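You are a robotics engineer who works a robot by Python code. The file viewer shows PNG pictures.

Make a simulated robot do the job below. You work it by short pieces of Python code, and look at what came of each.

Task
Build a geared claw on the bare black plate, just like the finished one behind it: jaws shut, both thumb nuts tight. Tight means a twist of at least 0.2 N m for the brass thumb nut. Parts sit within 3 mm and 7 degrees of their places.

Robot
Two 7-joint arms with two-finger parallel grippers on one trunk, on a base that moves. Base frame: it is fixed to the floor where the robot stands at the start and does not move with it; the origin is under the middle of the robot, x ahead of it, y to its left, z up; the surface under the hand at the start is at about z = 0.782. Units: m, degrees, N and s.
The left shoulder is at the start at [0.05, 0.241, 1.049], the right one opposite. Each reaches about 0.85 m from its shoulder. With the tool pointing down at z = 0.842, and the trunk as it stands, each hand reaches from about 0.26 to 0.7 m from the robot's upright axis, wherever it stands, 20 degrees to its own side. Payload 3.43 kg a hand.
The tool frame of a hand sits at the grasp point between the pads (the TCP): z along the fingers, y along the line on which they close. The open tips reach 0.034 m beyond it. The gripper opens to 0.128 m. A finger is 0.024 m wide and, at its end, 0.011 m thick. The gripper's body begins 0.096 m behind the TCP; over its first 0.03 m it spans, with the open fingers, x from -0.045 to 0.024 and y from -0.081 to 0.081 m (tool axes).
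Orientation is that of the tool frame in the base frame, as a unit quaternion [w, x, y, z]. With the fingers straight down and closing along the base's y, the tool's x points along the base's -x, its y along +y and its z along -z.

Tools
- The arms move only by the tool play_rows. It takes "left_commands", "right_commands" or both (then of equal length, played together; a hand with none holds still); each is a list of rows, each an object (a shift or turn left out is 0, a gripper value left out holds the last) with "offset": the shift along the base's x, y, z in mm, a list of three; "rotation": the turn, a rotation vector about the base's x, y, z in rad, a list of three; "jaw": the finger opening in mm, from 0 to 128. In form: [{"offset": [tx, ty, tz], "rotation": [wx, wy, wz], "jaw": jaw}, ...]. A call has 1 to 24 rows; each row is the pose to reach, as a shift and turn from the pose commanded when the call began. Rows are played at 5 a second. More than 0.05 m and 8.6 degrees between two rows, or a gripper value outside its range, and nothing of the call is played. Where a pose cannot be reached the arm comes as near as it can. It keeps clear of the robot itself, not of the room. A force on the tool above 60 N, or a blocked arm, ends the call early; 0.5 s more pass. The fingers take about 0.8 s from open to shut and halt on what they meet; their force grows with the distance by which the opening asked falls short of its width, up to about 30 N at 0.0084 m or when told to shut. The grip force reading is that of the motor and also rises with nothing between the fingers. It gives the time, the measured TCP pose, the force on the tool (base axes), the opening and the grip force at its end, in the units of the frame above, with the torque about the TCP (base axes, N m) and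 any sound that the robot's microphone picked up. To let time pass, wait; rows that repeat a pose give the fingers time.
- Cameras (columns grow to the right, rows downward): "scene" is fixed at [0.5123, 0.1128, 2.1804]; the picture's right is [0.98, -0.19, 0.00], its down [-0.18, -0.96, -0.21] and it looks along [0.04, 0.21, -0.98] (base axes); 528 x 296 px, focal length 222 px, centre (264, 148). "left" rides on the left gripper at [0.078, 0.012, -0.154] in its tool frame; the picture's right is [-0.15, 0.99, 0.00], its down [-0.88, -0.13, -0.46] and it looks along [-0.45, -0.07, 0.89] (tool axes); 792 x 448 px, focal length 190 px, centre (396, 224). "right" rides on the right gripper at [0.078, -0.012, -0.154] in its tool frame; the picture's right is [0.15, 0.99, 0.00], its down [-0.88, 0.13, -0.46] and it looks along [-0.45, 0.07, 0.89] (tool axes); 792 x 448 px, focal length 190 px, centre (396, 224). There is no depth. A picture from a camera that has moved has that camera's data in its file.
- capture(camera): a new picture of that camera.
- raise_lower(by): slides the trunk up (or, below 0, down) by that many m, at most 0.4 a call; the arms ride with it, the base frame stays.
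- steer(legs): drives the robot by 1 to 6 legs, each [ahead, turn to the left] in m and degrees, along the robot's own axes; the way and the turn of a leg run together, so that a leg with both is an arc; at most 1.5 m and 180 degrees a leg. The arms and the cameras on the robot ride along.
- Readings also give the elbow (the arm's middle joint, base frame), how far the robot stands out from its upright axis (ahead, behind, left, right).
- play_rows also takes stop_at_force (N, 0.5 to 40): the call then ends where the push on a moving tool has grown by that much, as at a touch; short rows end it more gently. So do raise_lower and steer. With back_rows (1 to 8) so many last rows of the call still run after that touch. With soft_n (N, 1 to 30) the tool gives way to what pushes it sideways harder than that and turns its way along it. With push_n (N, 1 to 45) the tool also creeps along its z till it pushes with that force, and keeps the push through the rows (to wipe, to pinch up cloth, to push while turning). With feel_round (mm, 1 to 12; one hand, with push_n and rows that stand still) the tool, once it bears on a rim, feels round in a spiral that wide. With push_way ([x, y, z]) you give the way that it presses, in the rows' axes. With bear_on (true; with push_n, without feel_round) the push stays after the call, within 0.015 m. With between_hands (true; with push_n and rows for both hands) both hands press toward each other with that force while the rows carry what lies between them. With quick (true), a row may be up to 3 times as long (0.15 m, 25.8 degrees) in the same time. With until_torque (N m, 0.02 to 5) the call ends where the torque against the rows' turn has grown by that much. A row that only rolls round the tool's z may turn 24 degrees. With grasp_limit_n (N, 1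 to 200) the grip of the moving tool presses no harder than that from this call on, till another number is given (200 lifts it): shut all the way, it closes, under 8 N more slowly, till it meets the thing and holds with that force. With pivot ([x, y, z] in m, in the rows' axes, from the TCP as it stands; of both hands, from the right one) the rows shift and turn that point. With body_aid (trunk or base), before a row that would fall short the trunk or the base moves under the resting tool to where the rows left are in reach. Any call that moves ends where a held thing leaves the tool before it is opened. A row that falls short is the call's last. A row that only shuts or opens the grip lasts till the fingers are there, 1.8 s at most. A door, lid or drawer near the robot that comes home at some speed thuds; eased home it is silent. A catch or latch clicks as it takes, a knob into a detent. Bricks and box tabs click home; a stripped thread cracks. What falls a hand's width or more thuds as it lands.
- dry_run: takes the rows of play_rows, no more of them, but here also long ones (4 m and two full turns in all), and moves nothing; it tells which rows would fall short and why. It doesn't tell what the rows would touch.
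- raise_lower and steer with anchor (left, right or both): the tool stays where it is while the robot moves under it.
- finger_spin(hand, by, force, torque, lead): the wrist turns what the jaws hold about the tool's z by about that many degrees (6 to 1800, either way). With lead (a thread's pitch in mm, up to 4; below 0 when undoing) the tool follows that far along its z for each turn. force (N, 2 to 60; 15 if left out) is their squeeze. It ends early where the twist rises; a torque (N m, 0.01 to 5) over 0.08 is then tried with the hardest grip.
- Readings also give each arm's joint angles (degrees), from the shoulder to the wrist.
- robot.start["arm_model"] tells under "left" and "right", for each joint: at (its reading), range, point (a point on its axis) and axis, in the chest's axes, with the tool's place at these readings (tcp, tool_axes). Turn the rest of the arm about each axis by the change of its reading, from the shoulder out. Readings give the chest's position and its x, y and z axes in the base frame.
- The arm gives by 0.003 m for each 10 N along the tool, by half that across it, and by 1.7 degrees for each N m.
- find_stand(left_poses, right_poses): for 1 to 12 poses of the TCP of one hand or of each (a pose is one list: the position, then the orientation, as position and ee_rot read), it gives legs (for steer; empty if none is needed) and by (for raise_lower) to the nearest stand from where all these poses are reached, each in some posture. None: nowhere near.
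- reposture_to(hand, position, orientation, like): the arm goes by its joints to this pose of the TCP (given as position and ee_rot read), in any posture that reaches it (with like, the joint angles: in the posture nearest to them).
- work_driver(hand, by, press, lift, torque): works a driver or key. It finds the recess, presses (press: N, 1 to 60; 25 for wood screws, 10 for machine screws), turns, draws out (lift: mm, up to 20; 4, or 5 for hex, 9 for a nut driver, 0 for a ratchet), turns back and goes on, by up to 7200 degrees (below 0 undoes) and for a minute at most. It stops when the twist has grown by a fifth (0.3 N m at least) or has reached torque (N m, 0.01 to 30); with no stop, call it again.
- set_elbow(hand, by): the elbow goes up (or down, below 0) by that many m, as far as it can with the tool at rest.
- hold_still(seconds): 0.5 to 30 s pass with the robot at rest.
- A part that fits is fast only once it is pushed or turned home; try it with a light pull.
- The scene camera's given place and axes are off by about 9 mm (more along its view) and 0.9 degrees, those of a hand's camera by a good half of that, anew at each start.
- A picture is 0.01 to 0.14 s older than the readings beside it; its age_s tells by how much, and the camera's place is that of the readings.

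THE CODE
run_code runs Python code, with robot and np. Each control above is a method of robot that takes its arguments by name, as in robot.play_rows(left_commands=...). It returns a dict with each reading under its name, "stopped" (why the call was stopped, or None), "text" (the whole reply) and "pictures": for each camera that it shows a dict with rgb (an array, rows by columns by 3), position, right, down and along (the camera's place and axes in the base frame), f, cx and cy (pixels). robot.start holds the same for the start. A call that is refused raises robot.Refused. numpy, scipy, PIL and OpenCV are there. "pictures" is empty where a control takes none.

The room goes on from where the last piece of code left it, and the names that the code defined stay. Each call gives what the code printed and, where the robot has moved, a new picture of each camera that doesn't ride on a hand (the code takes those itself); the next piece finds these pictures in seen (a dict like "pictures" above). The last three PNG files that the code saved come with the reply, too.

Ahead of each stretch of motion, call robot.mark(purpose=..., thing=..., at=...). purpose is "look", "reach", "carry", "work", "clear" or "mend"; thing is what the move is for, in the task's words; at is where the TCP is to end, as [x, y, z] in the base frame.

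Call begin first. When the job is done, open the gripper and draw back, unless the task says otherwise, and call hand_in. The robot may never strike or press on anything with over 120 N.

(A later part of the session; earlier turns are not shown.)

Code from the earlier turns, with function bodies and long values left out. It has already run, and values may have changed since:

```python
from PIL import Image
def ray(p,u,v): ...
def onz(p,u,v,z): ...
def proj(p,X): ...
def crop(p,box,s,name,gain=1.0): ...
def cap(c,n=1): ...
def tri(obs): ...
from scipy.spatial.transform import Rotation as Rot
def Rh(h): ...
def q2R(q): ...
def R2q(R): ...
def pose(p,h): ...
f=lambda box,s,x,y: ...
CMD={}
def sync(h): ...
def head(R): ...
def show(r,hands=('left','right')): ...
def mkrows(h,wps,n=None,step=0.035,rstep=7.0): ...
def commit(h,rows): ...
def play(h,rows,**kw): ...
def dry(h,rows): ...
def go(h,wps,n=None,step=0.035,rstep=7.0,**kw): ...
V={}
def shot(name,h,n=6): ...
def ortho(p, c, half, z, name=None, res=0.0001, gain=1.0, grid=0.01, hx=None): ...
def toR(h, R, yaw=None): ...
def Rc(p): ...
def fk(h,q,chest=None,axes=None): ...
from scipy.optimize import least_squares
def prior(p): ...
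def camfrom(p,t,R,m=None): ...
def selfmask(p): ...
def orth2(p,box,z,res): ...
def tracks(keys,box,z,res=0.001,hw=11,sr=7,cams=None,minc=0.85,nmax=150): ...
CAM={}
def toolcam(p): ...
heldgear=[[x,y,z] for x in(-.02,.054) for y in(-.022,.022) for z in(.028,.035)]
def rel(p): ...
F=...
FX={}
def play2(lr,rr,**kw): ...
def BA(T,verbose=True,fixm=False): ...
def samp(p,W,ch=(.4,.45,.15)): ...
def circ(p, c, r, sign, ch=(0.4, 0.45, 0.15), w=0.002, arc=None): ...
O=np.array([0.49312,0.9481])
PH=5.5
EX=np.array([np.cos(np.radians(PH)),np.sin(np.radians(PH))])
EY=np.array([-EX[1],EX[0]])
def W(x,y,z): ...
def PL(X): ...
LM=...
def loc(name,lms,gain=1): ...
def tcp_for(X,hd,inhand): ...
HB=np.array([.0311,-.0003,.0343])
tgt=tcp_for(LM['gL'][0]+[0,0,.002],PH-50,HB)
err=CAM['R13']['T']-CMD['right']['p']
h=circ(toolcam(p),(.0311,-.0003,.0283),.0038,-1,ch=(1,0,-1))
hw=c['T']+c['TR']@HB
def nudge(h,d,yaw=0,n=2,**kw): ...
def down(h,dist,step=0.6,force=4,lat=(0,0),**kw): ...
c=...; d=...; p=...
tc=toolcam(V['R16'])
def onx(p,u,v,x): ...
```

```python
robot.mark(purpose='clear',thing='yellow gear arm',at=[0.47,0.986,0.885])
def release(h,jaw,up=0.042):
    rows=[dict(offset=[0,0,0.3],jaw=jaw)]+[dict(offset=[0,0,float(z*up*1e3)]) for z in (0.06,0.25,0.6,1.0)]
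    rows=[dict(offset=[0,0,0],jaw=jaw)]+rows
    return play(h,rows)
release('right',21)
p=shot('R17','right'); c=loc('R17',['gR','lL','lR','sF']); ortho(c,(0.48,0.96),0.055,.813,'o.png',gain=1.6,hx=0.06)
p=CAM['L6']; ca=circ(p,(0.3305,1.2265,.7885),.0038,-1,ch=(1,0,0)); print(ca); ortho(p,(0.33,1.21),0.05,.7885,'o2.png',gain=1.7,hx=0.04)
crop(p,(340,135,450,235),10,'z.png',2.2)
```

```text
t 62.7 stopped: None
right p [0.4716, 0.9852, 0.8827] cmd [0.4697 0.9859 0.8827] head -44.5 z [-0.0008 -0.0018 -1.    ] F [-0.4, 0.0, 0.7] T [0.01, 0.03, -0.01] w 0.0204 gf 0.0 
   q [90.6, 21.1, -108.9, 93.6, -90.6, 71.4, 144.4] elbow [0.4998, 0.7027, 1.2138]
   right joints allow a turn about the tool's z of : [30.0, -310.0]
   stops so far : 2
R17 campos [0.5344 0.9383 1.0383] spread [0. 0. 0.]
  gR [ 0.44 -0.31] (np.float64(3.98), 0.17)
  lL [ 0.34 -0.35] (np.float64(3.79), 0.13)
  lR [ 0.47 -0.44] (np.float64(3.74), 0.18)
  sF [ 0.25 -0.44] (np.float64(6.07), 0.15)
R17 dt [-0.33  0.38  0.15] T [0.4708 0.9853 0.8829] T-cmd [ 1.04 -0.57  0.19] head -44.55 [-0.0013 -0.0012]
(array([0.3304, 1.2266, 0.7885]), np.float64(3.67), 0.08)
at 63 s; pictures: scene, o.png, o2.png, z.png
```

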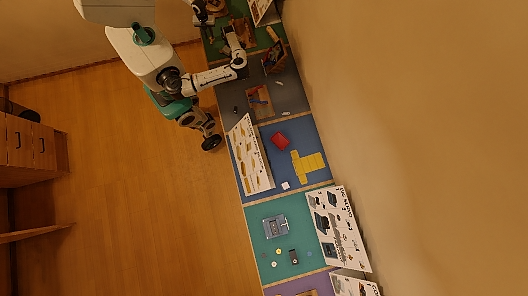

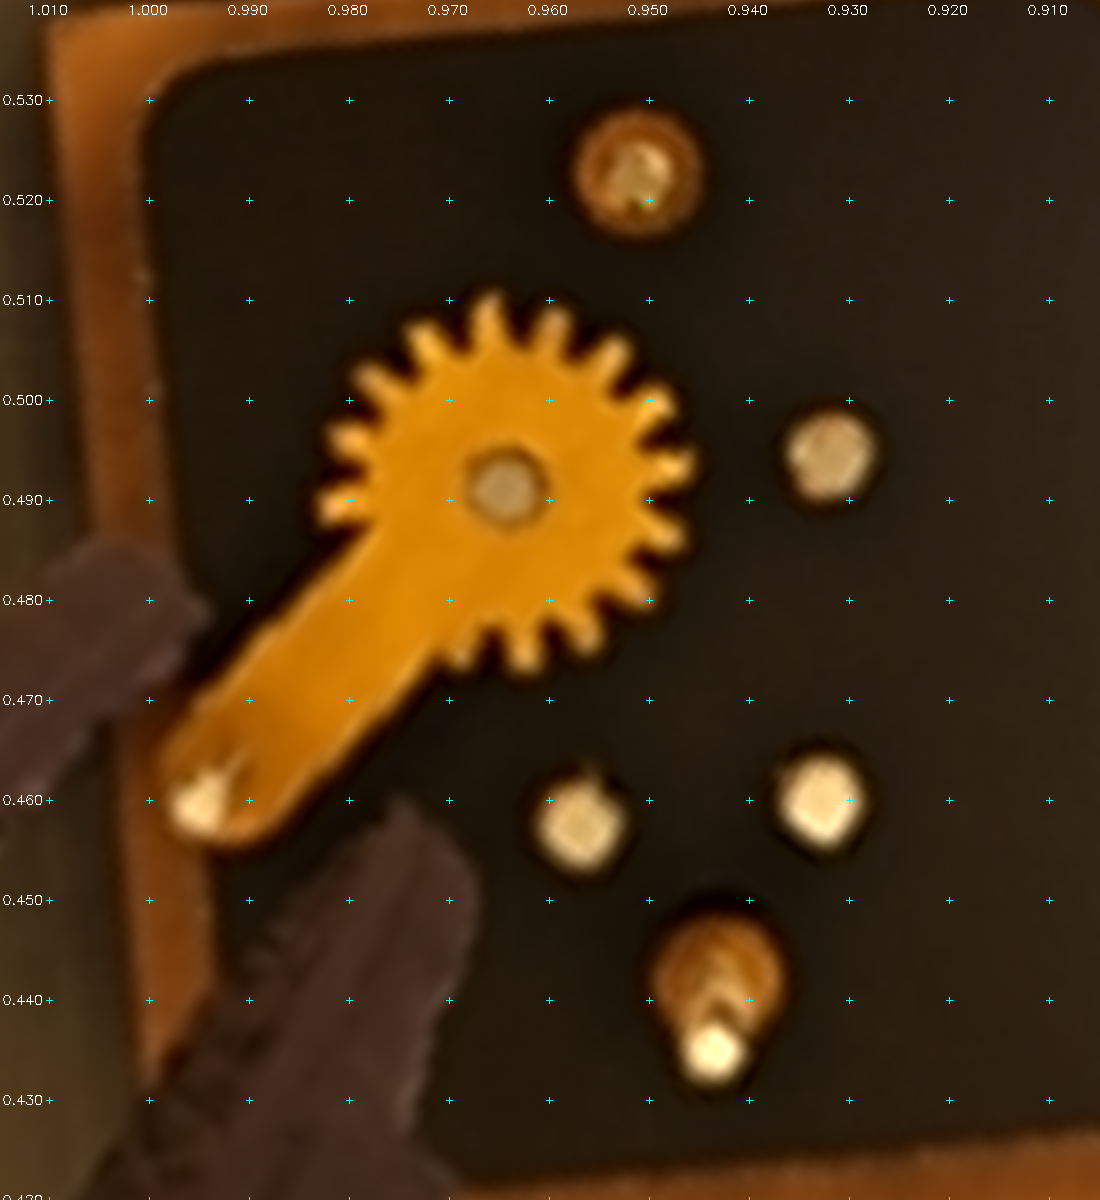

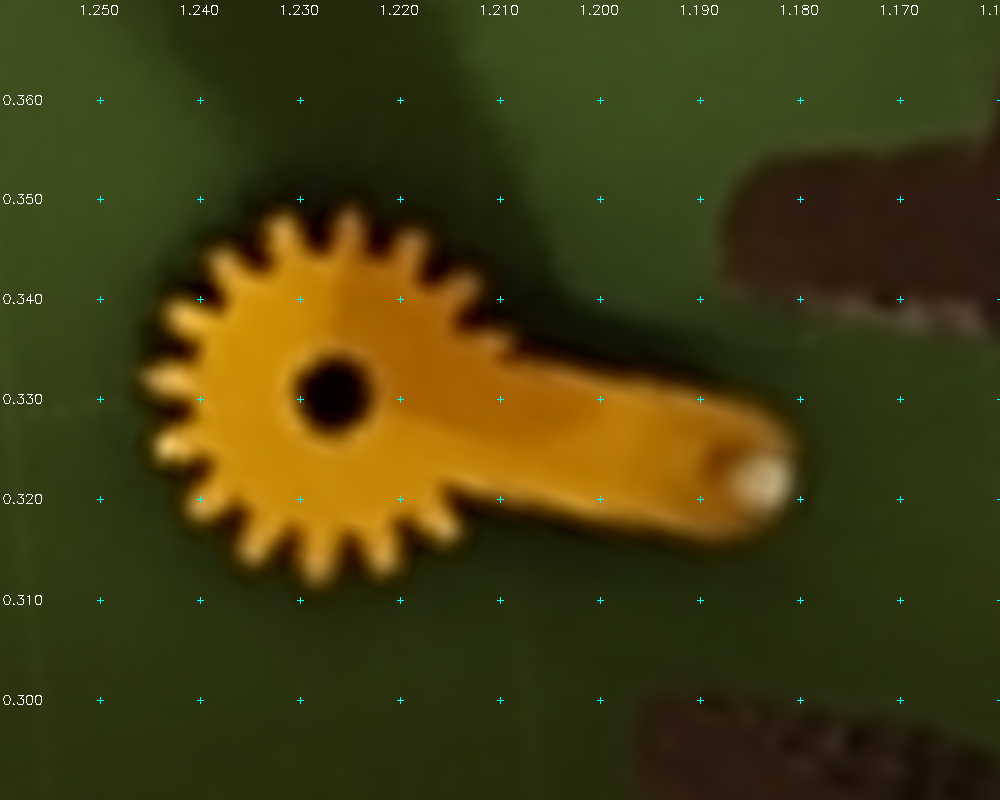

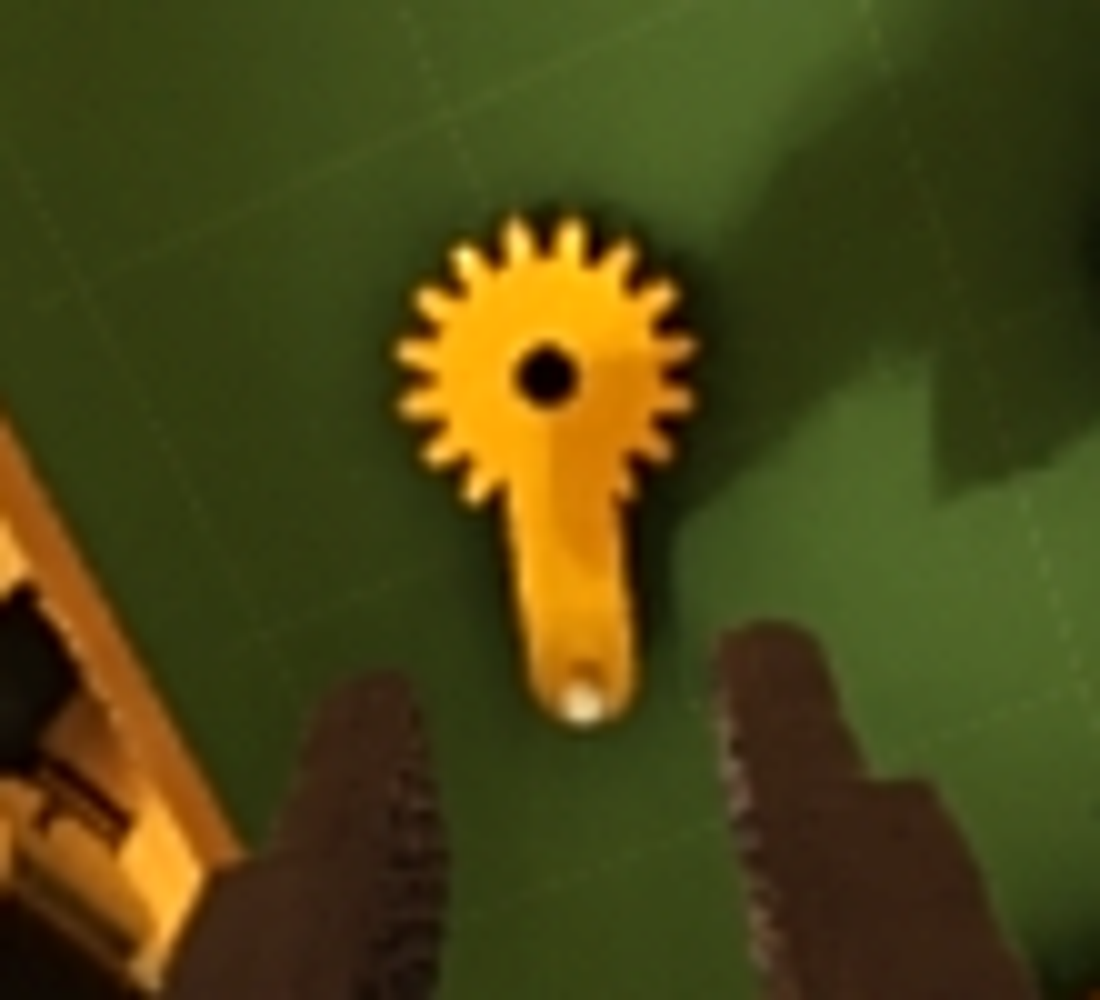

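```python
def bar(p,c,hd,a0,a1,hw,ch=(1,0,0),w=0.003):
    # fit both long edges of a bar starting at c with heading hd; gives heading, lateral offset at a=0, width
    u=np.array([np.cos(np.radians(hd)),np.sin(np.radians(hd)),0]); n=np.array([-u[1],u[0],0]); a=np.linspace(a0,a1,25); E=[]
    for s in (1,-1):
        m=np.linspace(hw-w,hw+w,81); g=samp(p,np.array(c)+a[:,None,None]*u+s*m[None,:,None]*n,ch); d=np.clip(-np.diff(g,axis=1),0,None)**2
        E.append(s*(d*(m[1:]+m[:-1])/2).sum(1)/d.sum(1))
    mid=(E[0]+E[1])/2; k=np.polyfit(a,mid,1)
    return dict(hd_via_centre=round(hd+np.degrees((mid*a).sum()/(a*a).sum()),2),hd_edges=round(hd+np.degrees(k[0]),2),width=round((E[0]-E[1]).mean()*1e3,2))
def teeth(p,c,hd,rng=(50,310),N=18):
    th=np.radians(hd+np.arange(rng[0],rng[1],0.5)); g=0
    for r_ in (.0155,.016,.0165): g=g+samp(p,np.array(c)+r_*np.c_[np.cos(th),np.sin(th),0*th],(1,0,0))
    g=g-g.mean(); z=(g*np.exp(1j*N*(th-np.radians(hd)))).mean(); return round(np.degrees(np.angle(z))/N,2),round(abs(z),1)
for N in (16,17,18,19): print(N,teeth(CAM['L6'],ca[0],-100,N=N))
print('A',bar(CAM['L6'],ca[0],-100,.021,.039,.007))
cb=np.r_[LM['gL'][0][:2],.813]
print('B',bar(CAM['R17'],cb,135.3,.021,.039,.007),teeth(CAM['R17'],cb,135.3))
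tc=toolcam(V['R13']); print('B in hand',teeth(tc,(.0311,-.0003,.0283),180))
tc=toolcam(V['L6'])
for xy in [(412,680),(722,635)]: print(onz(tc,*f((340,135),10,*xy),0.034)*1000)
p=CAM['R12']; l1=circ(p,(.759,.801,.788),.0038,-1); print(l1,bar(p,l1[0],150,.012,.036,.006))
p=CAM['L3']; l2=circ(p,(.766,.591,.788),.0038,-1,w=.003); print(l2, circ(p,(.759,.801,.788),.0038,-1,w=.003))
ims=[ortho(CAM[k],(0.745,0.6),0.04,.788,None,res=0.00015,gain=g,grid=0.01,hx=0.05) for k,g in(('R12',1.3),('L5',1.6),('L3',1.4))]
Image.fromarray(np.hstack(ims)).save('o.png')
```

```text
16 (np.float64(4.75), np.float64(67.8))
17 (np.float64(-5.97), np.float64(26.7))
18 (np.float64(-5.28), np.float64(9.1))
19 (np.float64(-6.74), np.float64(6.1))
A {'hd_via_centre': np.float64(-100.69), 'hd_edges': np.float64(-100.79), 'width': np.float64(14.05)}
B {'hd_via_centre': np.float64(135.76), 'hd_edges': np.float64(135.32), 'width': np.float64(14.21)} (np.float64(-4.28), np.float64(22.0))
B in hand (np.float64(3.56), np.float64(8.8))
[  9.6694 -16.6354  34.    ]
[10.0494 17.3592 34.    ]
(array([0.761 , 0.8018, 0.788 ]), np.float64(3.4), 0.07) {'hd_via_centre': np.float64(148.69), 'hd_edges': np.float64(148.53), 'width': np.float64(14.43)}
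(array([0.7654, 0.59  , 0.788 ]), np.float64(7.66), 1.03) (array([0.7637, 0.7996, 0.788 ]), np.float64(2.94), 0.29)
at 63 s; pictures: o.png
```

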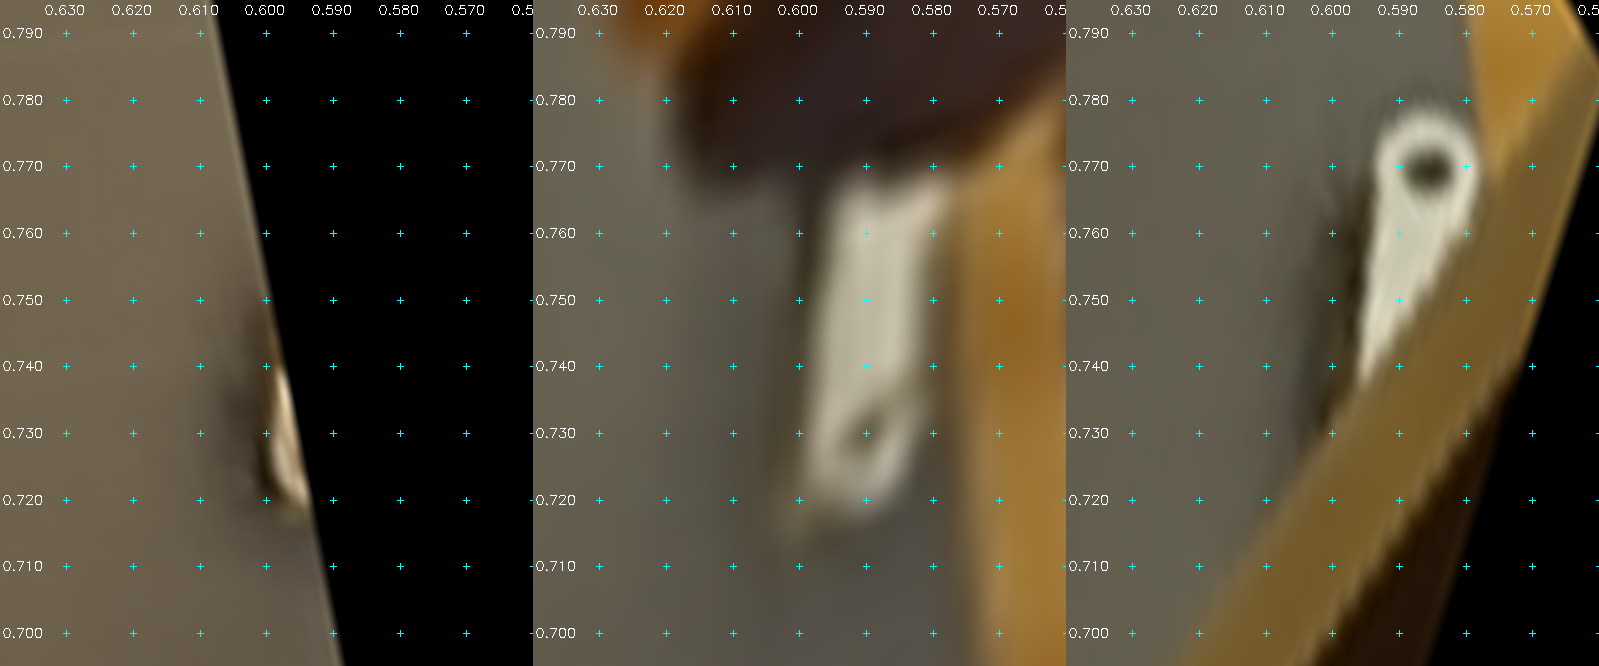

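```python
print('B',teeth(CAM['R17'],cb,135.5,N=16))
def margin(h,p,hd):
    # least y-clearance of the gripper body from the finished claw's stand
    pts=np.array([[x,y,-.1] for x,y in((.024,.065),(.024,-.065),(-.024,.065),(-.024,-.065),(-.046,.025),(-.046,-.025),(.105,.03),(.105,-.04))])@Rh(hd).T+p
    m=pts[:,0]>0.665
    return (0.8729+(pts[m,0]-.668)*.1-pts[m,1]).min() if m.any() else 1
hd1=-31.4
g1=tcp_for(np.r_[l1[0][:2],.7825],hd1,(.027,-.017,.034)); print(g1,margin('right',g1,hd1))
gA=tcp_for(np.r_[ca[0][:2],.7825],79.3,(.0318,0,.034)); print(gA)
robot.mark(purpose='reach',thing='second yellow gear arm (left hand) and white link (right hand)',at=[float(x) for x in gA])
rr=mkrows('right',[([0.57,0.85,0.905],6,None),(g1+[-0.004,-0.006,0.043],toR('right',Rh(hd1)),56)],n=14)
print(min(margin('right',CMD['right']['p']+np.array(r_['offset'])/1e3,-44.5+np.degrees(r_['rotation'][2])) for r_ in rr))
lr=mkrows('left',[(gA+[0,0,0.006],toR('left',Rh(79.3)),None)],n=14)
t=robot.dry_run(left_commands=lr,right_commands=rr)['text']; print(t)
if t.startswith('every row'):
    play2(lr,rr)
    p=shot('R18','right'); crop(p,(0,0,792,448),2,'r.png',1.3)
    p=shot('L7','left'); crop(p,(340,135,450,235),10,'z.png',2.2)
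    c=camfrom(p,*prior(p)); cc=circ(c,ca[0],.0038,-1,ch=(1,0,0)); print(cc,c['TR'].T@(cc[0]-c['T'])*1e3)
```

```text
B (np.float64(5.62), np.float64(85.6))
[0.7291 0.8013 0.8165] 0.011047627359325962
[0.3245 1.1954 0.8165]
0.0009166800361237737
every row is in reach
t 66.2 stopped: None
left p [0.324, 1.1955, 0.8228] cmd [0.3245 1.1954 0.8225] head 79.7 z [-0.0003 -0.0028 -1.    ] F [0.0, 1.2, 0.5] T [0.0, -0.01, -0.02] w 0.0309 gf 0.1 
   q [77.3, 42.2, -103.4, 104.8, 74.8, -71.5, -61.7] elbow [0.0938, 1.3588, 1.1604]
right p [0.7255, 0.7957, 0.8601] cmd [0.7251 0.7953 0.8595] head -31.6 z [ 0.0014 -0.0025 -1.    ] F [0.8, 0.1, -0.7] T [-0.01, 0.0, 0.03] w 0.0568 gf 0.0 
   q [85.3, 36.7, -108.2, 52.8, -80.2, 71.0, 74.0] elbow [0.503, 0.6153, 1.1897]
   left joints allow a turn about the tool's z of : [110.0, -240.0]
   right joints allow a turn about the tool's z of : [100.0, -240.0]
   stops so far : 2
R18 campos [0.7975 0.7653 1.0149] spread [0. 0. 0.]
L7 campos [0.3498 1.2708 0.9768] spread [0. 0. 0.]
(array([0.3306, 1.2263, 0.7885]), np.float64(3.81), 0.07) [31.3569  0.7027 34.173 ]
at 66 s; pictures: scene, r.png, z.png
```

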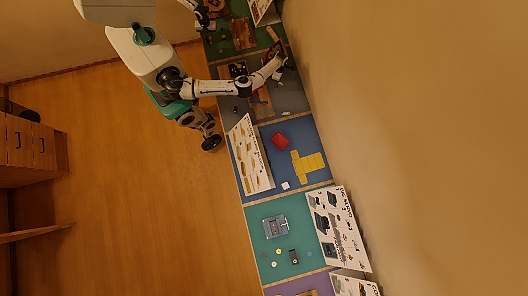

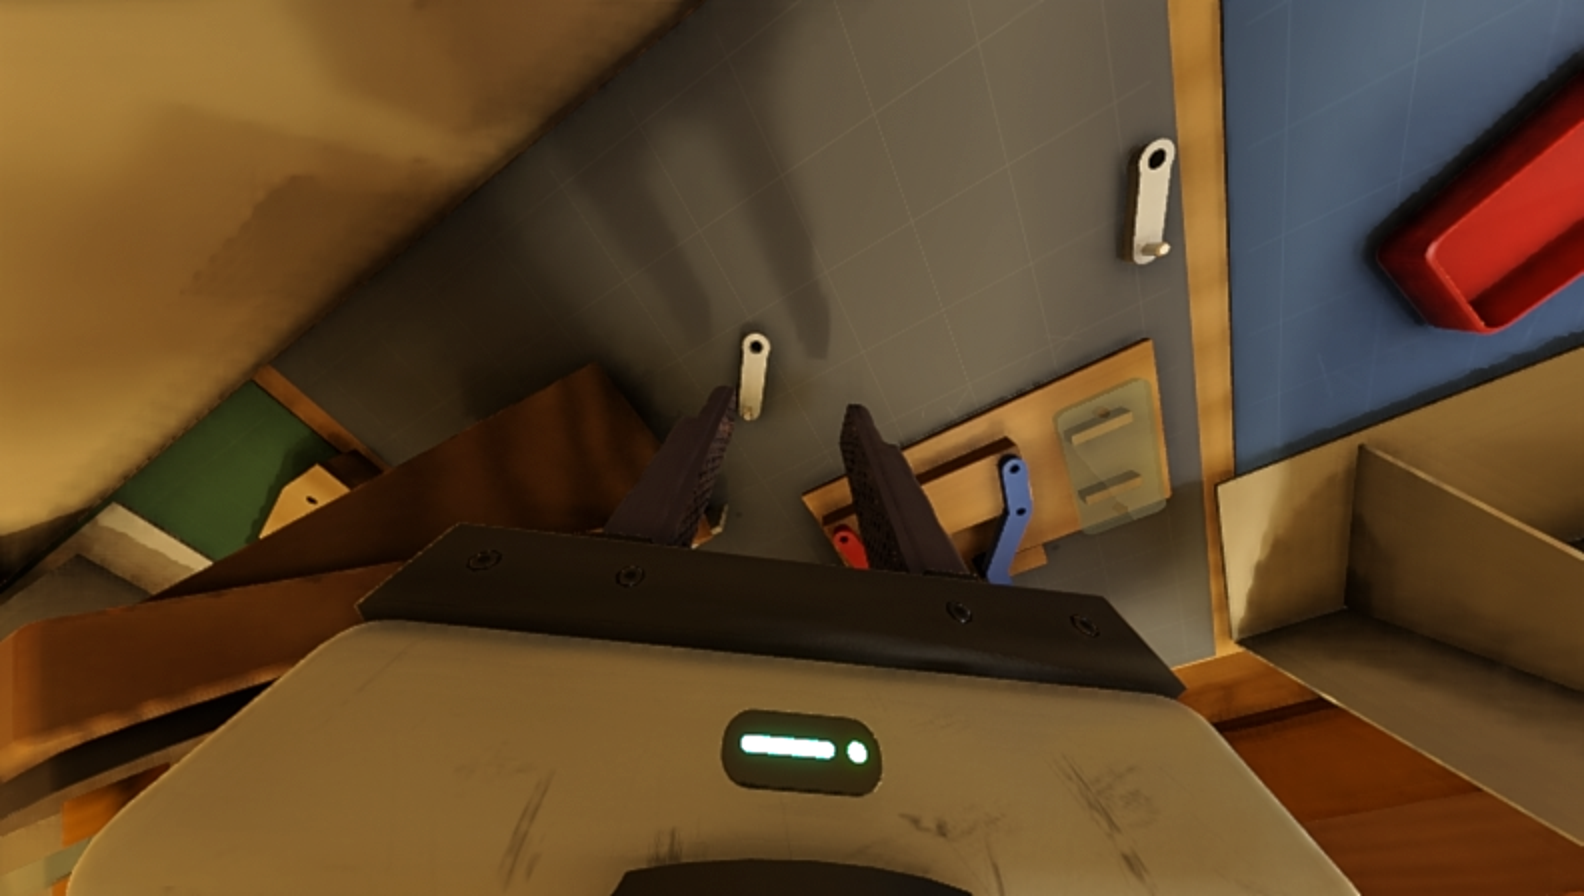

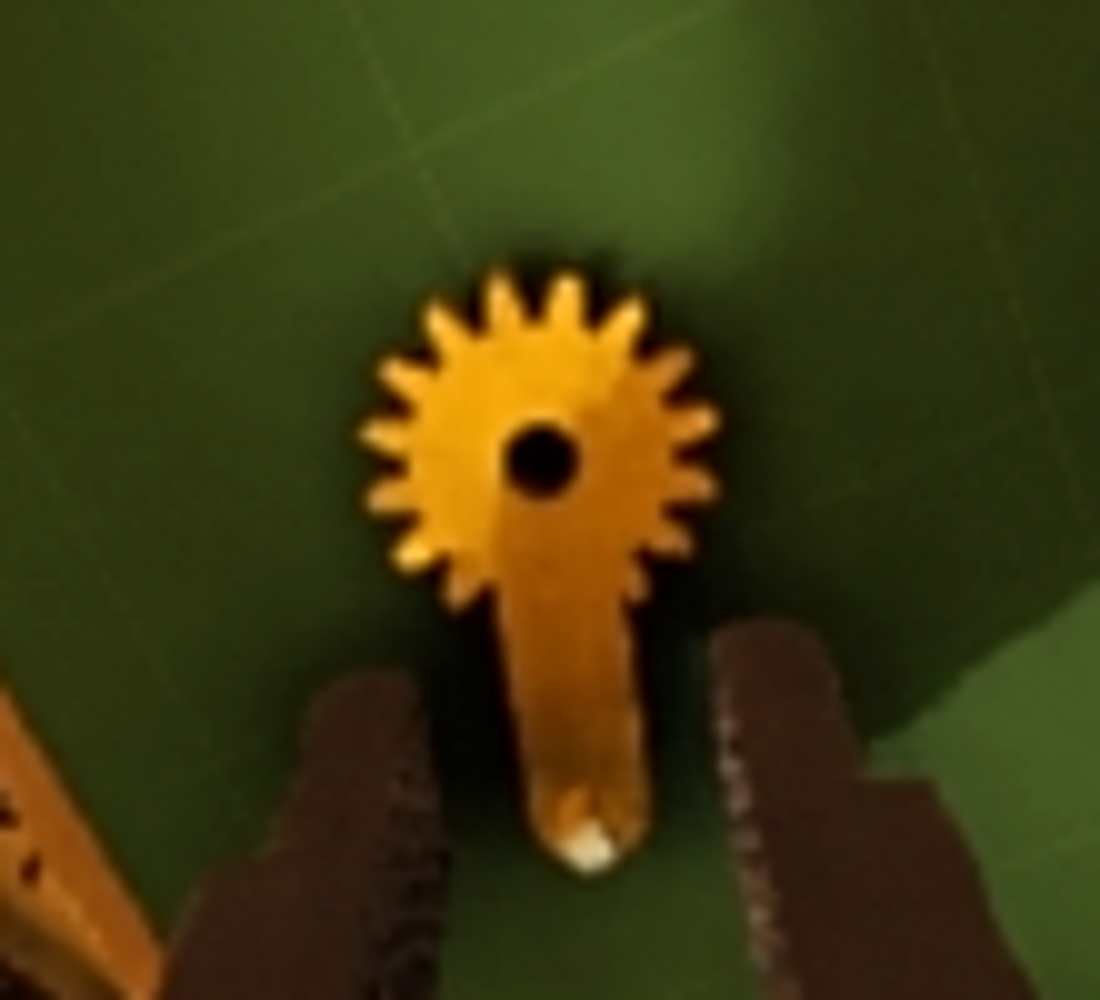

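```python
down('left',9,step=0.7,force=3.5)
def grab(h,up=0.7,pre=20):
    return play(h,[dict(offset=[0,0,up],jaw=pre),dict(offset=[0,0,up],jaw=0)])
grab('left')
p=shot('L8','left'); crop(p,(340,135,450,235),10,'z.png',2.2); print(prior(p)[0])
tc=toolcam(p); ha=circ(tc,(.0315,0,.0283),.0038,-1,ch=(1,0,0)); print(ha,teeth(tc,ha[0],180,N=16))
```

```text
t 69.0 stopped: None
left p [0.324, 1.1952, 0.8158] cmd [0.3245 1.1954 0.8135] head 79.7 z [-0.0003 -0.0028 -1.    ] F [-0.3, 0.0, 1.6] T [0.01, 0.03, -0.03] w 0.0309 gf 0.0 
   q [76.4, 41.9, -103.7, 104.1, 74.0, -70.8, -61.7] elbow [0.0922, 1.3584, 1.1561]
   left joints allow a turn about the tool's z of : [110.0, -240.0]
   stops so far : 2
t 70.2 stopped: None
left p [0.3238, 1.1951, 0.8159] cmd [0.3245 1.1954 0.8142] head 79.6 z [-0.0003 -0.0028 -1.    ] F [0.9, -0.5, -1.1] T [0.0, 0.03, 0.0] w 0.0119 gf 30.1 
   q [76.4, 41.9, -103.7, 104.2, 73.9, -70.9, -61.6] elbow [0.0922, 1.3584, 1.1561]
   left joints allow a turn about the tool's z of : [110.0, -240.0]
   stops so far : 2
L8 campos [0.3485 1.2711 0.9689] spread [0. 0. 0.]
[0.3235 1.1958 0.8152]
(array([0.0316, 0.0001, 0.0283]), np.float64(3.78), 0.1) (np.float64(-4.89), np.float64(70.0))
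at 70 s; pictures: scene, z.png
```

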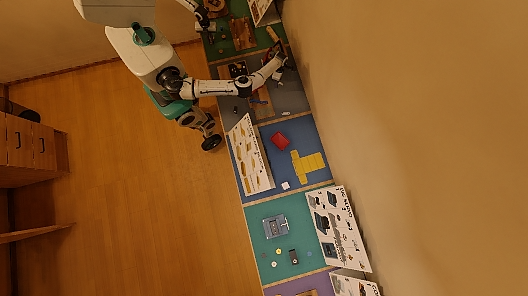

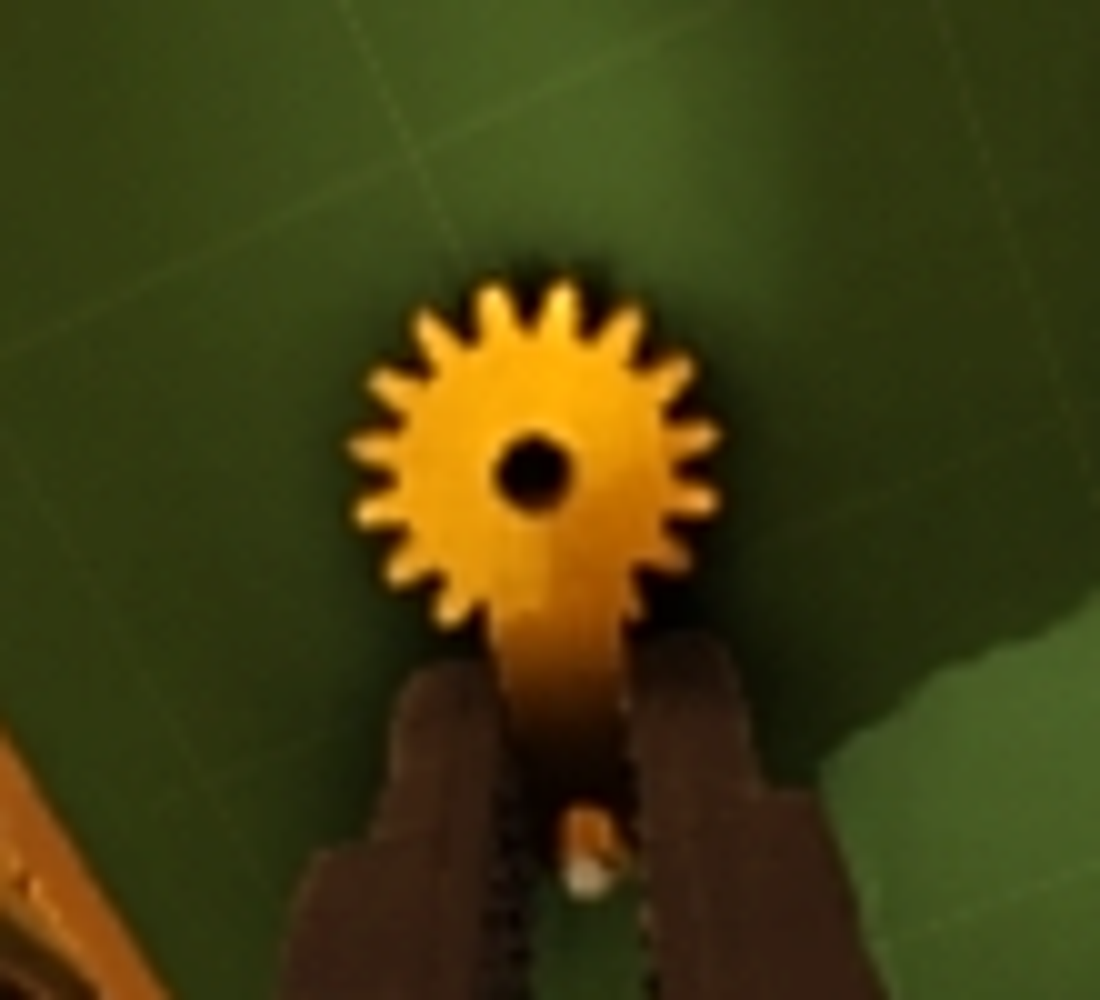

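```python
V['L8']['held']=heldgear
c7=camfrom(V['L7'],*prior(V['L7']))
obs=[(c_,*proj(c_,circ(c_,ca[0],.0036,-1,ch=(1,0,0),w=w_)[0])) for c_,w_ in((CAM['R11'],.003),(CAM['L5'],.003),(CAM['L2'],.003),(CAM['L4'],.003),(CAM['L6'],.002),(c7,.002))]
print(tri(obs))
HA=np.array([.0318,.0001,.0335])
tgt=tcp_for(LM['gR'][0]+[0,0,.003],PH+50,HA); print(tgt)
robot.mark(purpose='carry',thing='second yellow gear arm',at=[float(tgt[0]),float(tgt[1]),0.841])
go('left',[([0.333,1.18,0.865],-2,None),([0.46,0.935,0.89],toR('left',Rh(PH+52)),None),(tgt+[0,0,0.015],toR('left',Rh(PH+50)),None)],n=14)
p=shot('L9','left'); p['held']=heldgear; crop(p,(330,110,450,230),10,'z.png',2.0)
c=loc('L9',['lL','sF']); print('bore-post',(c['T']+c['TR']@HA-LM['gR'][0])*1e3)
tc=toolcam(p); ha=circ(tc,(.0315,0,.0275),.0038,-1,ch=(1,0,0)); print(ha,teeth(tc,ha[0],180,N=16))
```

```text
(array([0.3309, 1.2268, 0.7904]), [array([ 0.2, -0. ]), array([ 0. , -0.1]), array([0. , 0.1]), array([0.1, 0. ]), array([0.3, 0.1]), array([ 0. , -0.1])])
[0.4766 0.9058 0.8513]
t 73.4 stopped: None
left p [0.4757, 0.9044, 0.8666] cmd [0.4766 0.9058 0.8663] head 55.7 z [ 0.0019 -0.0035 -1.    ] F [0.5, 0.1, 0.1] T [0.01, 0.0, -0.02] w 0.0118 gf 29.6 
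   q [78.5, -15.0, -97.9, 62.0, 82.3, -80.4, -73.4] elbow [0.2705, 1.1218, 1.1547]
   left joints allow a turn about the tool's z of : [90.0, -250.0]
   stops so far : 2
L9 campos [0.5279 0.9635 1.022 ] spread [0. 0. 0.]
  lL [-0.29  0.  ] (np.float64(3.84), 0.27)
  sF [-0.44 -0.43] (np.float64(6.17), 0.16)
L9 dt [0.38 0.26 0.05] T [0.476  0.9047 0.8672] T-cmd [-0.59 -1.1   0.93] head 55.71 [ 0.003  -0.0028]
bore-post [-0.5796 -1.1255 18.9145]
(array([0.0317, 0.0002, 0.0275]), np.float64(3.83), 0.06) (np.float64(-4.93), np.float64(49.8))
at 73 s; pictures: scene, z.png
```

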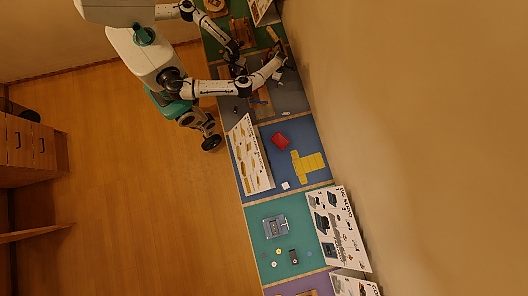

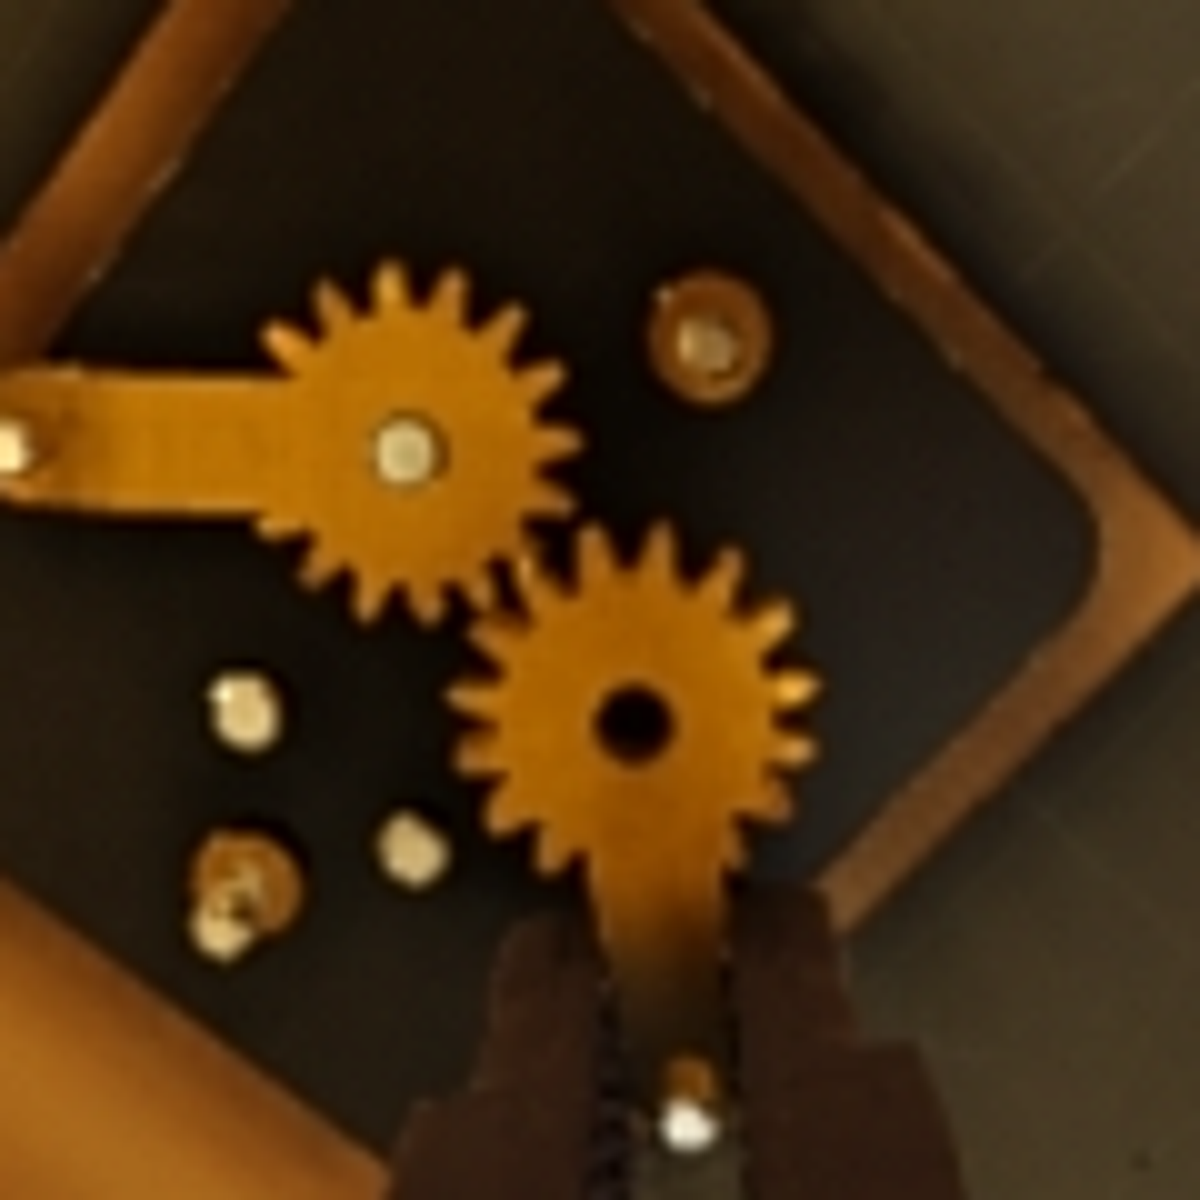

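```python
def meshyaw(c,p):
    phB=135.5+teeth(c,cb,135.5,rng=(175,310),N=16)[0]-PH-270+135
    phA=head(c['TR'])+180-teeth(toolcam(p),ha[0],180,rng=(50,185),N=16)[0]-PH-90-135
    print('phB',phB,'phA',phA); return 11.25-phB-phA
c=loc('L9',['lL','lR','sF']); d=(c['T']+c['TR']@HA-LM['gR'][0])*1e3; dy=meshyaw(c,V['L9']); print(d,dy)
def align(h,c,inh,target,dy=0,n=2,**kw):
    Rn=Rot.from_euler('z',dy,degrees=True).as_matrix()@c['TR']
    return nudge(h,(np.array(target)-(c['T']+Rn@inh))*1e3,dy,n,**kw)
align('left',c,HA,LM['gR'][0]+[0,0,.002],dy,n=3)
p=shot('L10','left'); p['held']=heldgear; crop(p,(330,110,450,230),10,'z.png',2.0)
c=loc('L10',['lL','lR','sF']); d=(c['T']+c['TR']@HA-LM['gR'][0])*1e3; dy=meshyaw(c,p); print(d,dy)
```

```text
lL [-0.29  0.  ] (np.float64(3.84), 0.27)
  lR [-0.38 -0.42] (np.float64(3.68), 0.27)
  sF [-0.44 -0.43] (np.float64(6.17), 0.16)
L9 dt [0.37 0.3  0.  ] T [0.476  0.9048 0.8672] T-cmd [-0.59 -1.05  0.88] head 55.71 [ 0.003  -0.0028]
phB 0.3100000000000023 phA 9.52568709148369
[-0.5825 -1.0827 18.864 ] 1.4143129085163082
t 74.2 stopped: None
left p [0.4784, 0.9061, 0.8513] cmd [0.4778 0.9065 0.8494] head 56.9 z [-0.0062 -0.0011 -1.    ] F [-1.0, 0.3, -0.5] T [0.02, -0.04, -0.02] w 0.0118 gf 29.7 
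   q [76.6, -15.9, -98.6, 59.1, 81.6, -79.5, -73.8] elbow [0.2733, 1.1146, 1.1487]
   left joints allow a turn about the tool's z of : [90.0, -250.0]
   stops so far : 2
L10 campos [0.5299 0.9649 1.0042] spread [0. 0. 0.]
  lL [ 0.27 -0.11] (np.float64(3.73), 0.19)
  lR [ 0.7  -0.18] (np.float64(3.69), 0.26)
  sF [ 0.17 -0.13] (np.float64(6.17), 0.09)
L10 dt [-0.25  0.16  0.3 ] T [0.4776 0.9057 0.8511] T-cmd [-0.19 -0.72  1.71] head 56.90 [-0.0042 -0.0007]
phB 0.4900000000000091 phA 11.11456725744776
[0.2594 0.3372 2.7541] -0.3545672574477692
at 74 s; pictures: scene, z.png
```

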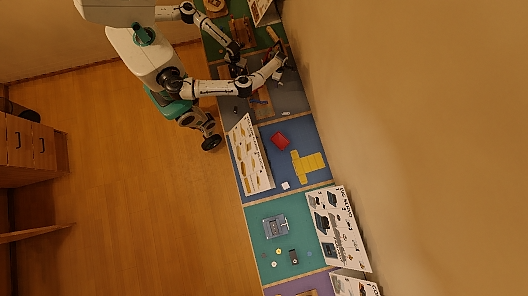

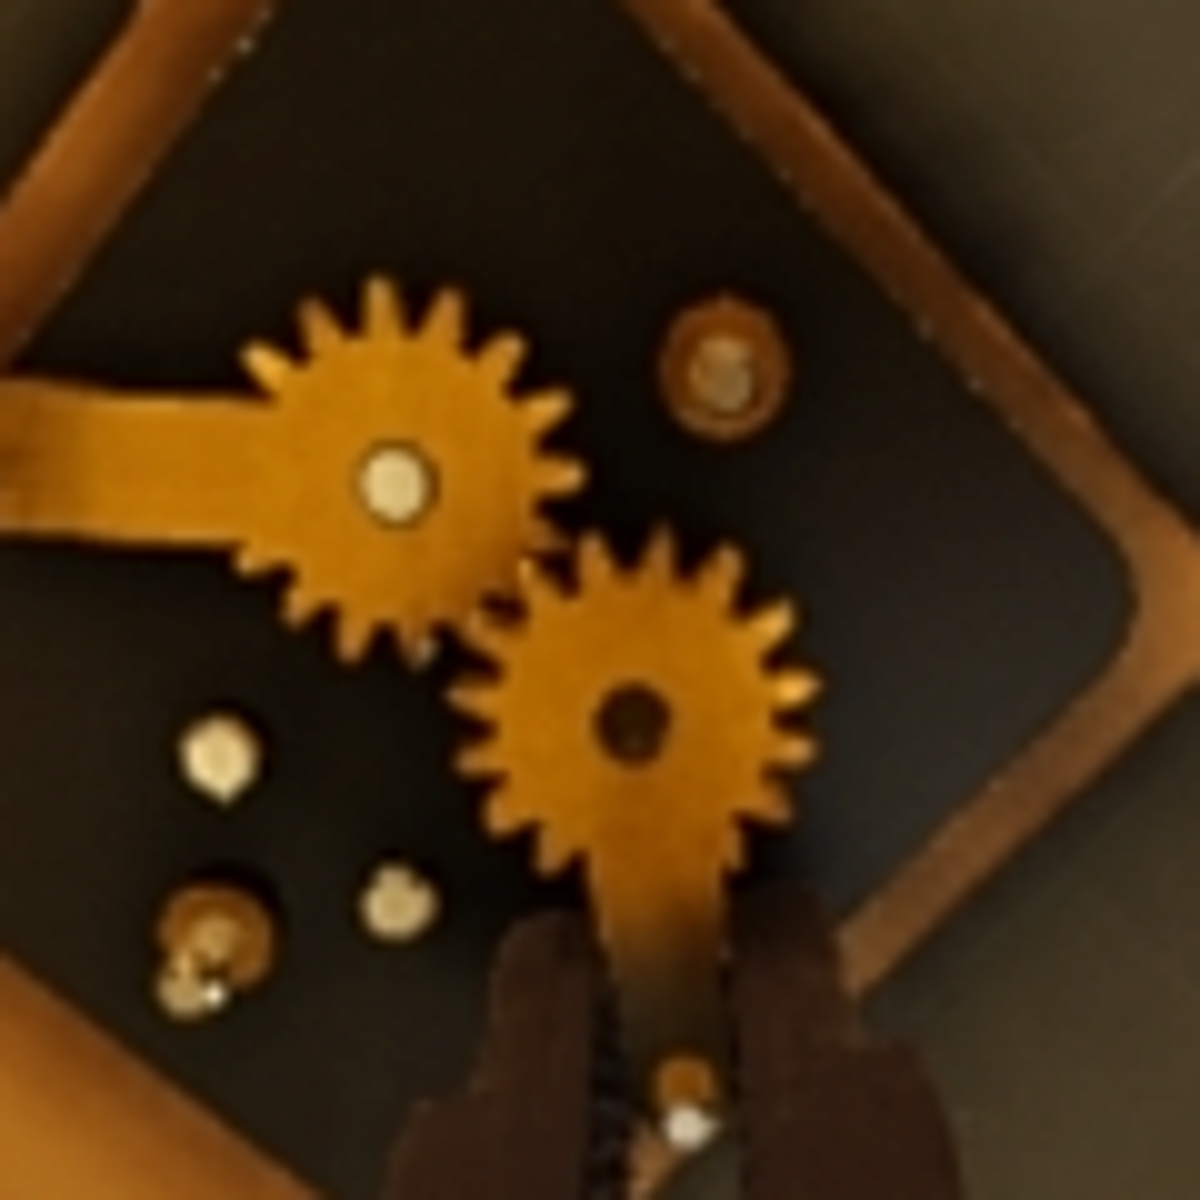

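```python
down('left',13,step=0.7,lat=(-0.26,-0.3))
p=shot('L11','left'); p['held']=heldgear; crop(p,(330,110,450,230),10,'z.png',2.0)
c=loc('L11',['lL','lR','sF']); d=(c['T']+c['TR']@HA-LM['gR'][0])*1e3; dy=meshyaw(c,p); print(d,dy)
```

```text
t 76.6 stopped: stopped in row 9 (left hand): the force on the tool changed by as much as was asked; the commanded pose now lies on the row's line, as far along as the tool got
left p [0.4773, 0.9056, 0.8479] cmd [0.4776 0.9062 0.8479] head 56.9 z [-0.0053 -0.0029 -1.    ] F [-0.4, -1.0, 1.7] T [-0.02, -0.02, -0.05] w 0.0118 gf 29.6 
   q [76.3, -15.8, -98.8, 59.1, 81.2, -79.1, -73.8] elbow [0.2728, 1.1158, 1.1415]
   left joints allow a turn about the tool's z of : [90.0, -250.0]
   stops so far : 2
   stopped in row 9 (left hand) : the force on the tool changed by as much as was asked; the commanded pose now lies on the row's line, as far along as the tool got
L11 campos [0.5298 0.9654 1.0018] spread [0. 0. 0.]
  lL [ 0.34 -0.03] (np.float64(3.64), 0.15)
  lR [0.59 0.06] (np.float64(3.83), 0.26)
  sF [0.5  0.34] (np.float64(6.06), 0.22)
L11 dt [-0.45 -0.11 -0.02] T [0.4771 0.9055 0.8479] T-cmd [-0.46 -0.63  0.04] head 56.92 [-0.0041 -0.0023]
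phB 0.12999999999999545 phA 11.294464560010795
[-0.2799  0.0817 -0.488 ] -0.17446456001079014
at 77 s; pictures: scene, z.png
```

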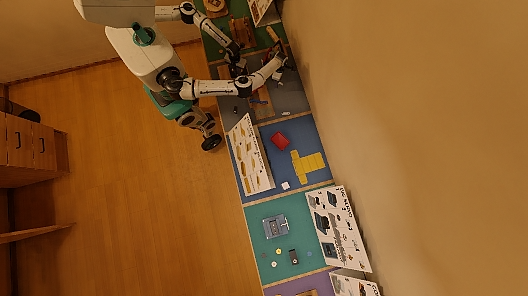

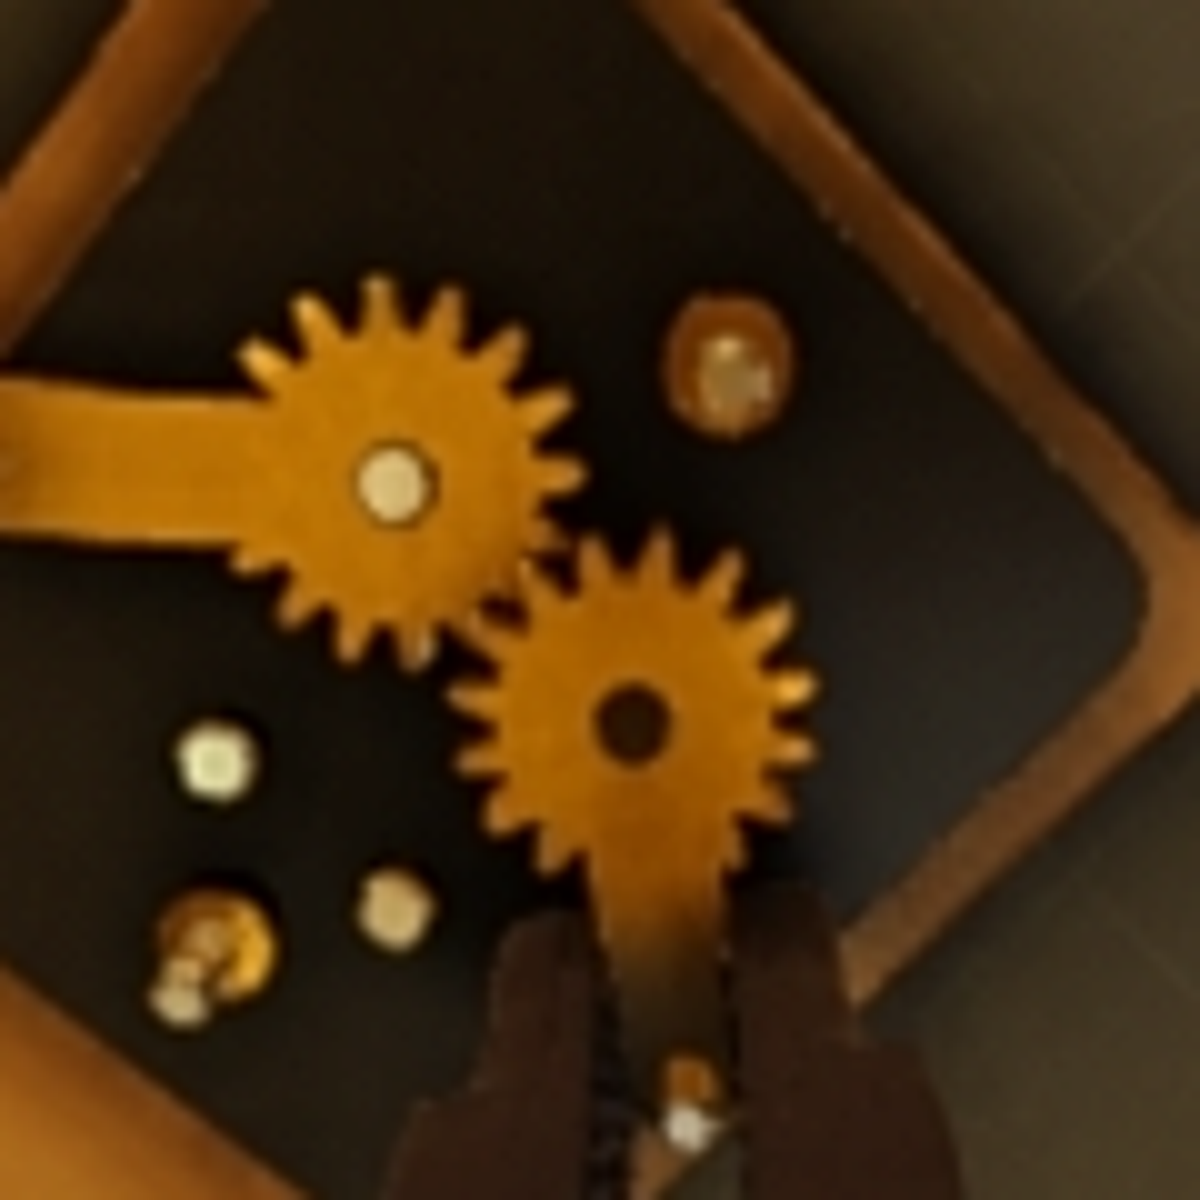

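```python
def gearfit(p,c,hd,rng=(45,315),skip=None):
    # centre from the 16-fold symmetry of the teeth; also the mean tooth radius as a scale check
    th=np.arange(rng[0],rng[1],22.5/30); rs=np.arange(.0125,.0195,.00025)
    if skip: th=th[(th<skip[0])|(th>skip[1])]
    b=np.round((th-rng[0])/(22.5/30)).astype(int)%30; D=np.c_[np.cos(np.radians(hd+th)),np.sin(np.radians(hd+th)),0*th]
    def G(x):
        cc=np.array(c)+np.r_[x,0]/1e3; g=samp(p,cc+rs[None,:,None]*D[:,None,:],(1,0,0)); n=samp(p,cc+.011*D,(1,0,0)); return g/n[:,None]
    def res(x):
        g=G(x); m=np.array([g[b==i].mean(0) for i in range(30)]); return (g-m[b]).ravel()
    s=least_squares(res,[0.01,0.01],diff_step=1e-2); g=G(s.x); m=np.array([g[b==i].mean(0) for i in range(30)]).mean(0); m=(m-m[-1])/(m[0]-m[-1])
    return np.array(c)+np.r_[s.x,0]/1e3, round(12.5+m.sum()*.25,2)
for k in ('L9','L10','L11'):
    print(k,'A in tool',gearfit(toolcam(V[k]),(.0317,.0002,.0275),180,skip=(35,100)),gearfit(toolcam(V[k]),(.0317,.0002,.0275),180,skip=(100,165)),circ(toolcam(V[k]),(.0317,0,.0275),.0038,-1,ch=(1,0,0))[0])
    g=gearfit(CAM[k],cb,135.5,skip=(100,175)); print('   B',PL(g[0]),g[1],'post',PL(circ(CAM[k],LM['gL'][0],.0033,1,ch=(0,0,1))[0]),circ(CAM[k],LM['gL'][0],.0033,1,ch=(0,0,1))[1:])
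g=gearfit(CAM['R17'],cb,135.5); print('R17 B',PL(g[0]),g[1],'post',PL(circ(CAM['R17'],LM['gL'][0],.0033,1,ch=(0,0,1))[0]))
g=gearfit(CAM['R16'],cb,135.5); print('R16 B',PL(g[0]),g[1],'post',PL(circ(CAM['R16'],LM['gL'][0],.0033,1,ch=(0,0,1))[0]))
p=shot('L11b','left',n=24); c=camfrom(p,CAM['L11']['T'],CAM['L11']['TR'])
ortho(c,LM['gR'][0],0.006,.8148,'o.png',res=0.000015,gain=6,grid=0.002);
print(LM['gR'])
```

```text
L9 A in tool (array([0.0318, 0.0003, 0.0275]), np.float64(16.18)) (array([0.032 , 0.0002, 0.0275]), np.float64(16.46)) [0.0317 0.0002 0.0275]
   B [-0.1096 15.9862] 16.1 post [-0.1505 16.173 ] (np.float64(2.97), 0.11)
L10 A in tool (array([0.0318, 0.0002, 0.0275]), np.float64(16.06)) (array([0.0319, 0.0002, 0.0275]), np.float64(16.35)) [0.0318 0.0001 0.0275]
   B [-0.0711 16.0267] 16.09 post [-0.1908 16.2353] (np.float64(3.02), 0.09)
L11 A in tool (array([0.0317, 0.0002, 0.0275]), np.float64(15.99)) (array([0.0319, 0.0001, 0.0275]), np.float64(16.31)) [0.0318 0.     0.0275]
   B [-0.1205 15.9614] 16.1 post [-0.2567 16.1396] (np.float64(3.09), 0.09)
R17 B [-0.2396 16.3462] 16.32 post [-0.2306 16.1863]
R16 B [-0.3924 16.4248] 16.34 post [-0.1963 16.3459]
L11b campos [0.5298 0.9654 1.0018] spread [0. 0. 0.]
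(array([0.4947, 0.932 , 0.8148]), 0.0037)
at 77 s; pictures: o.png
```

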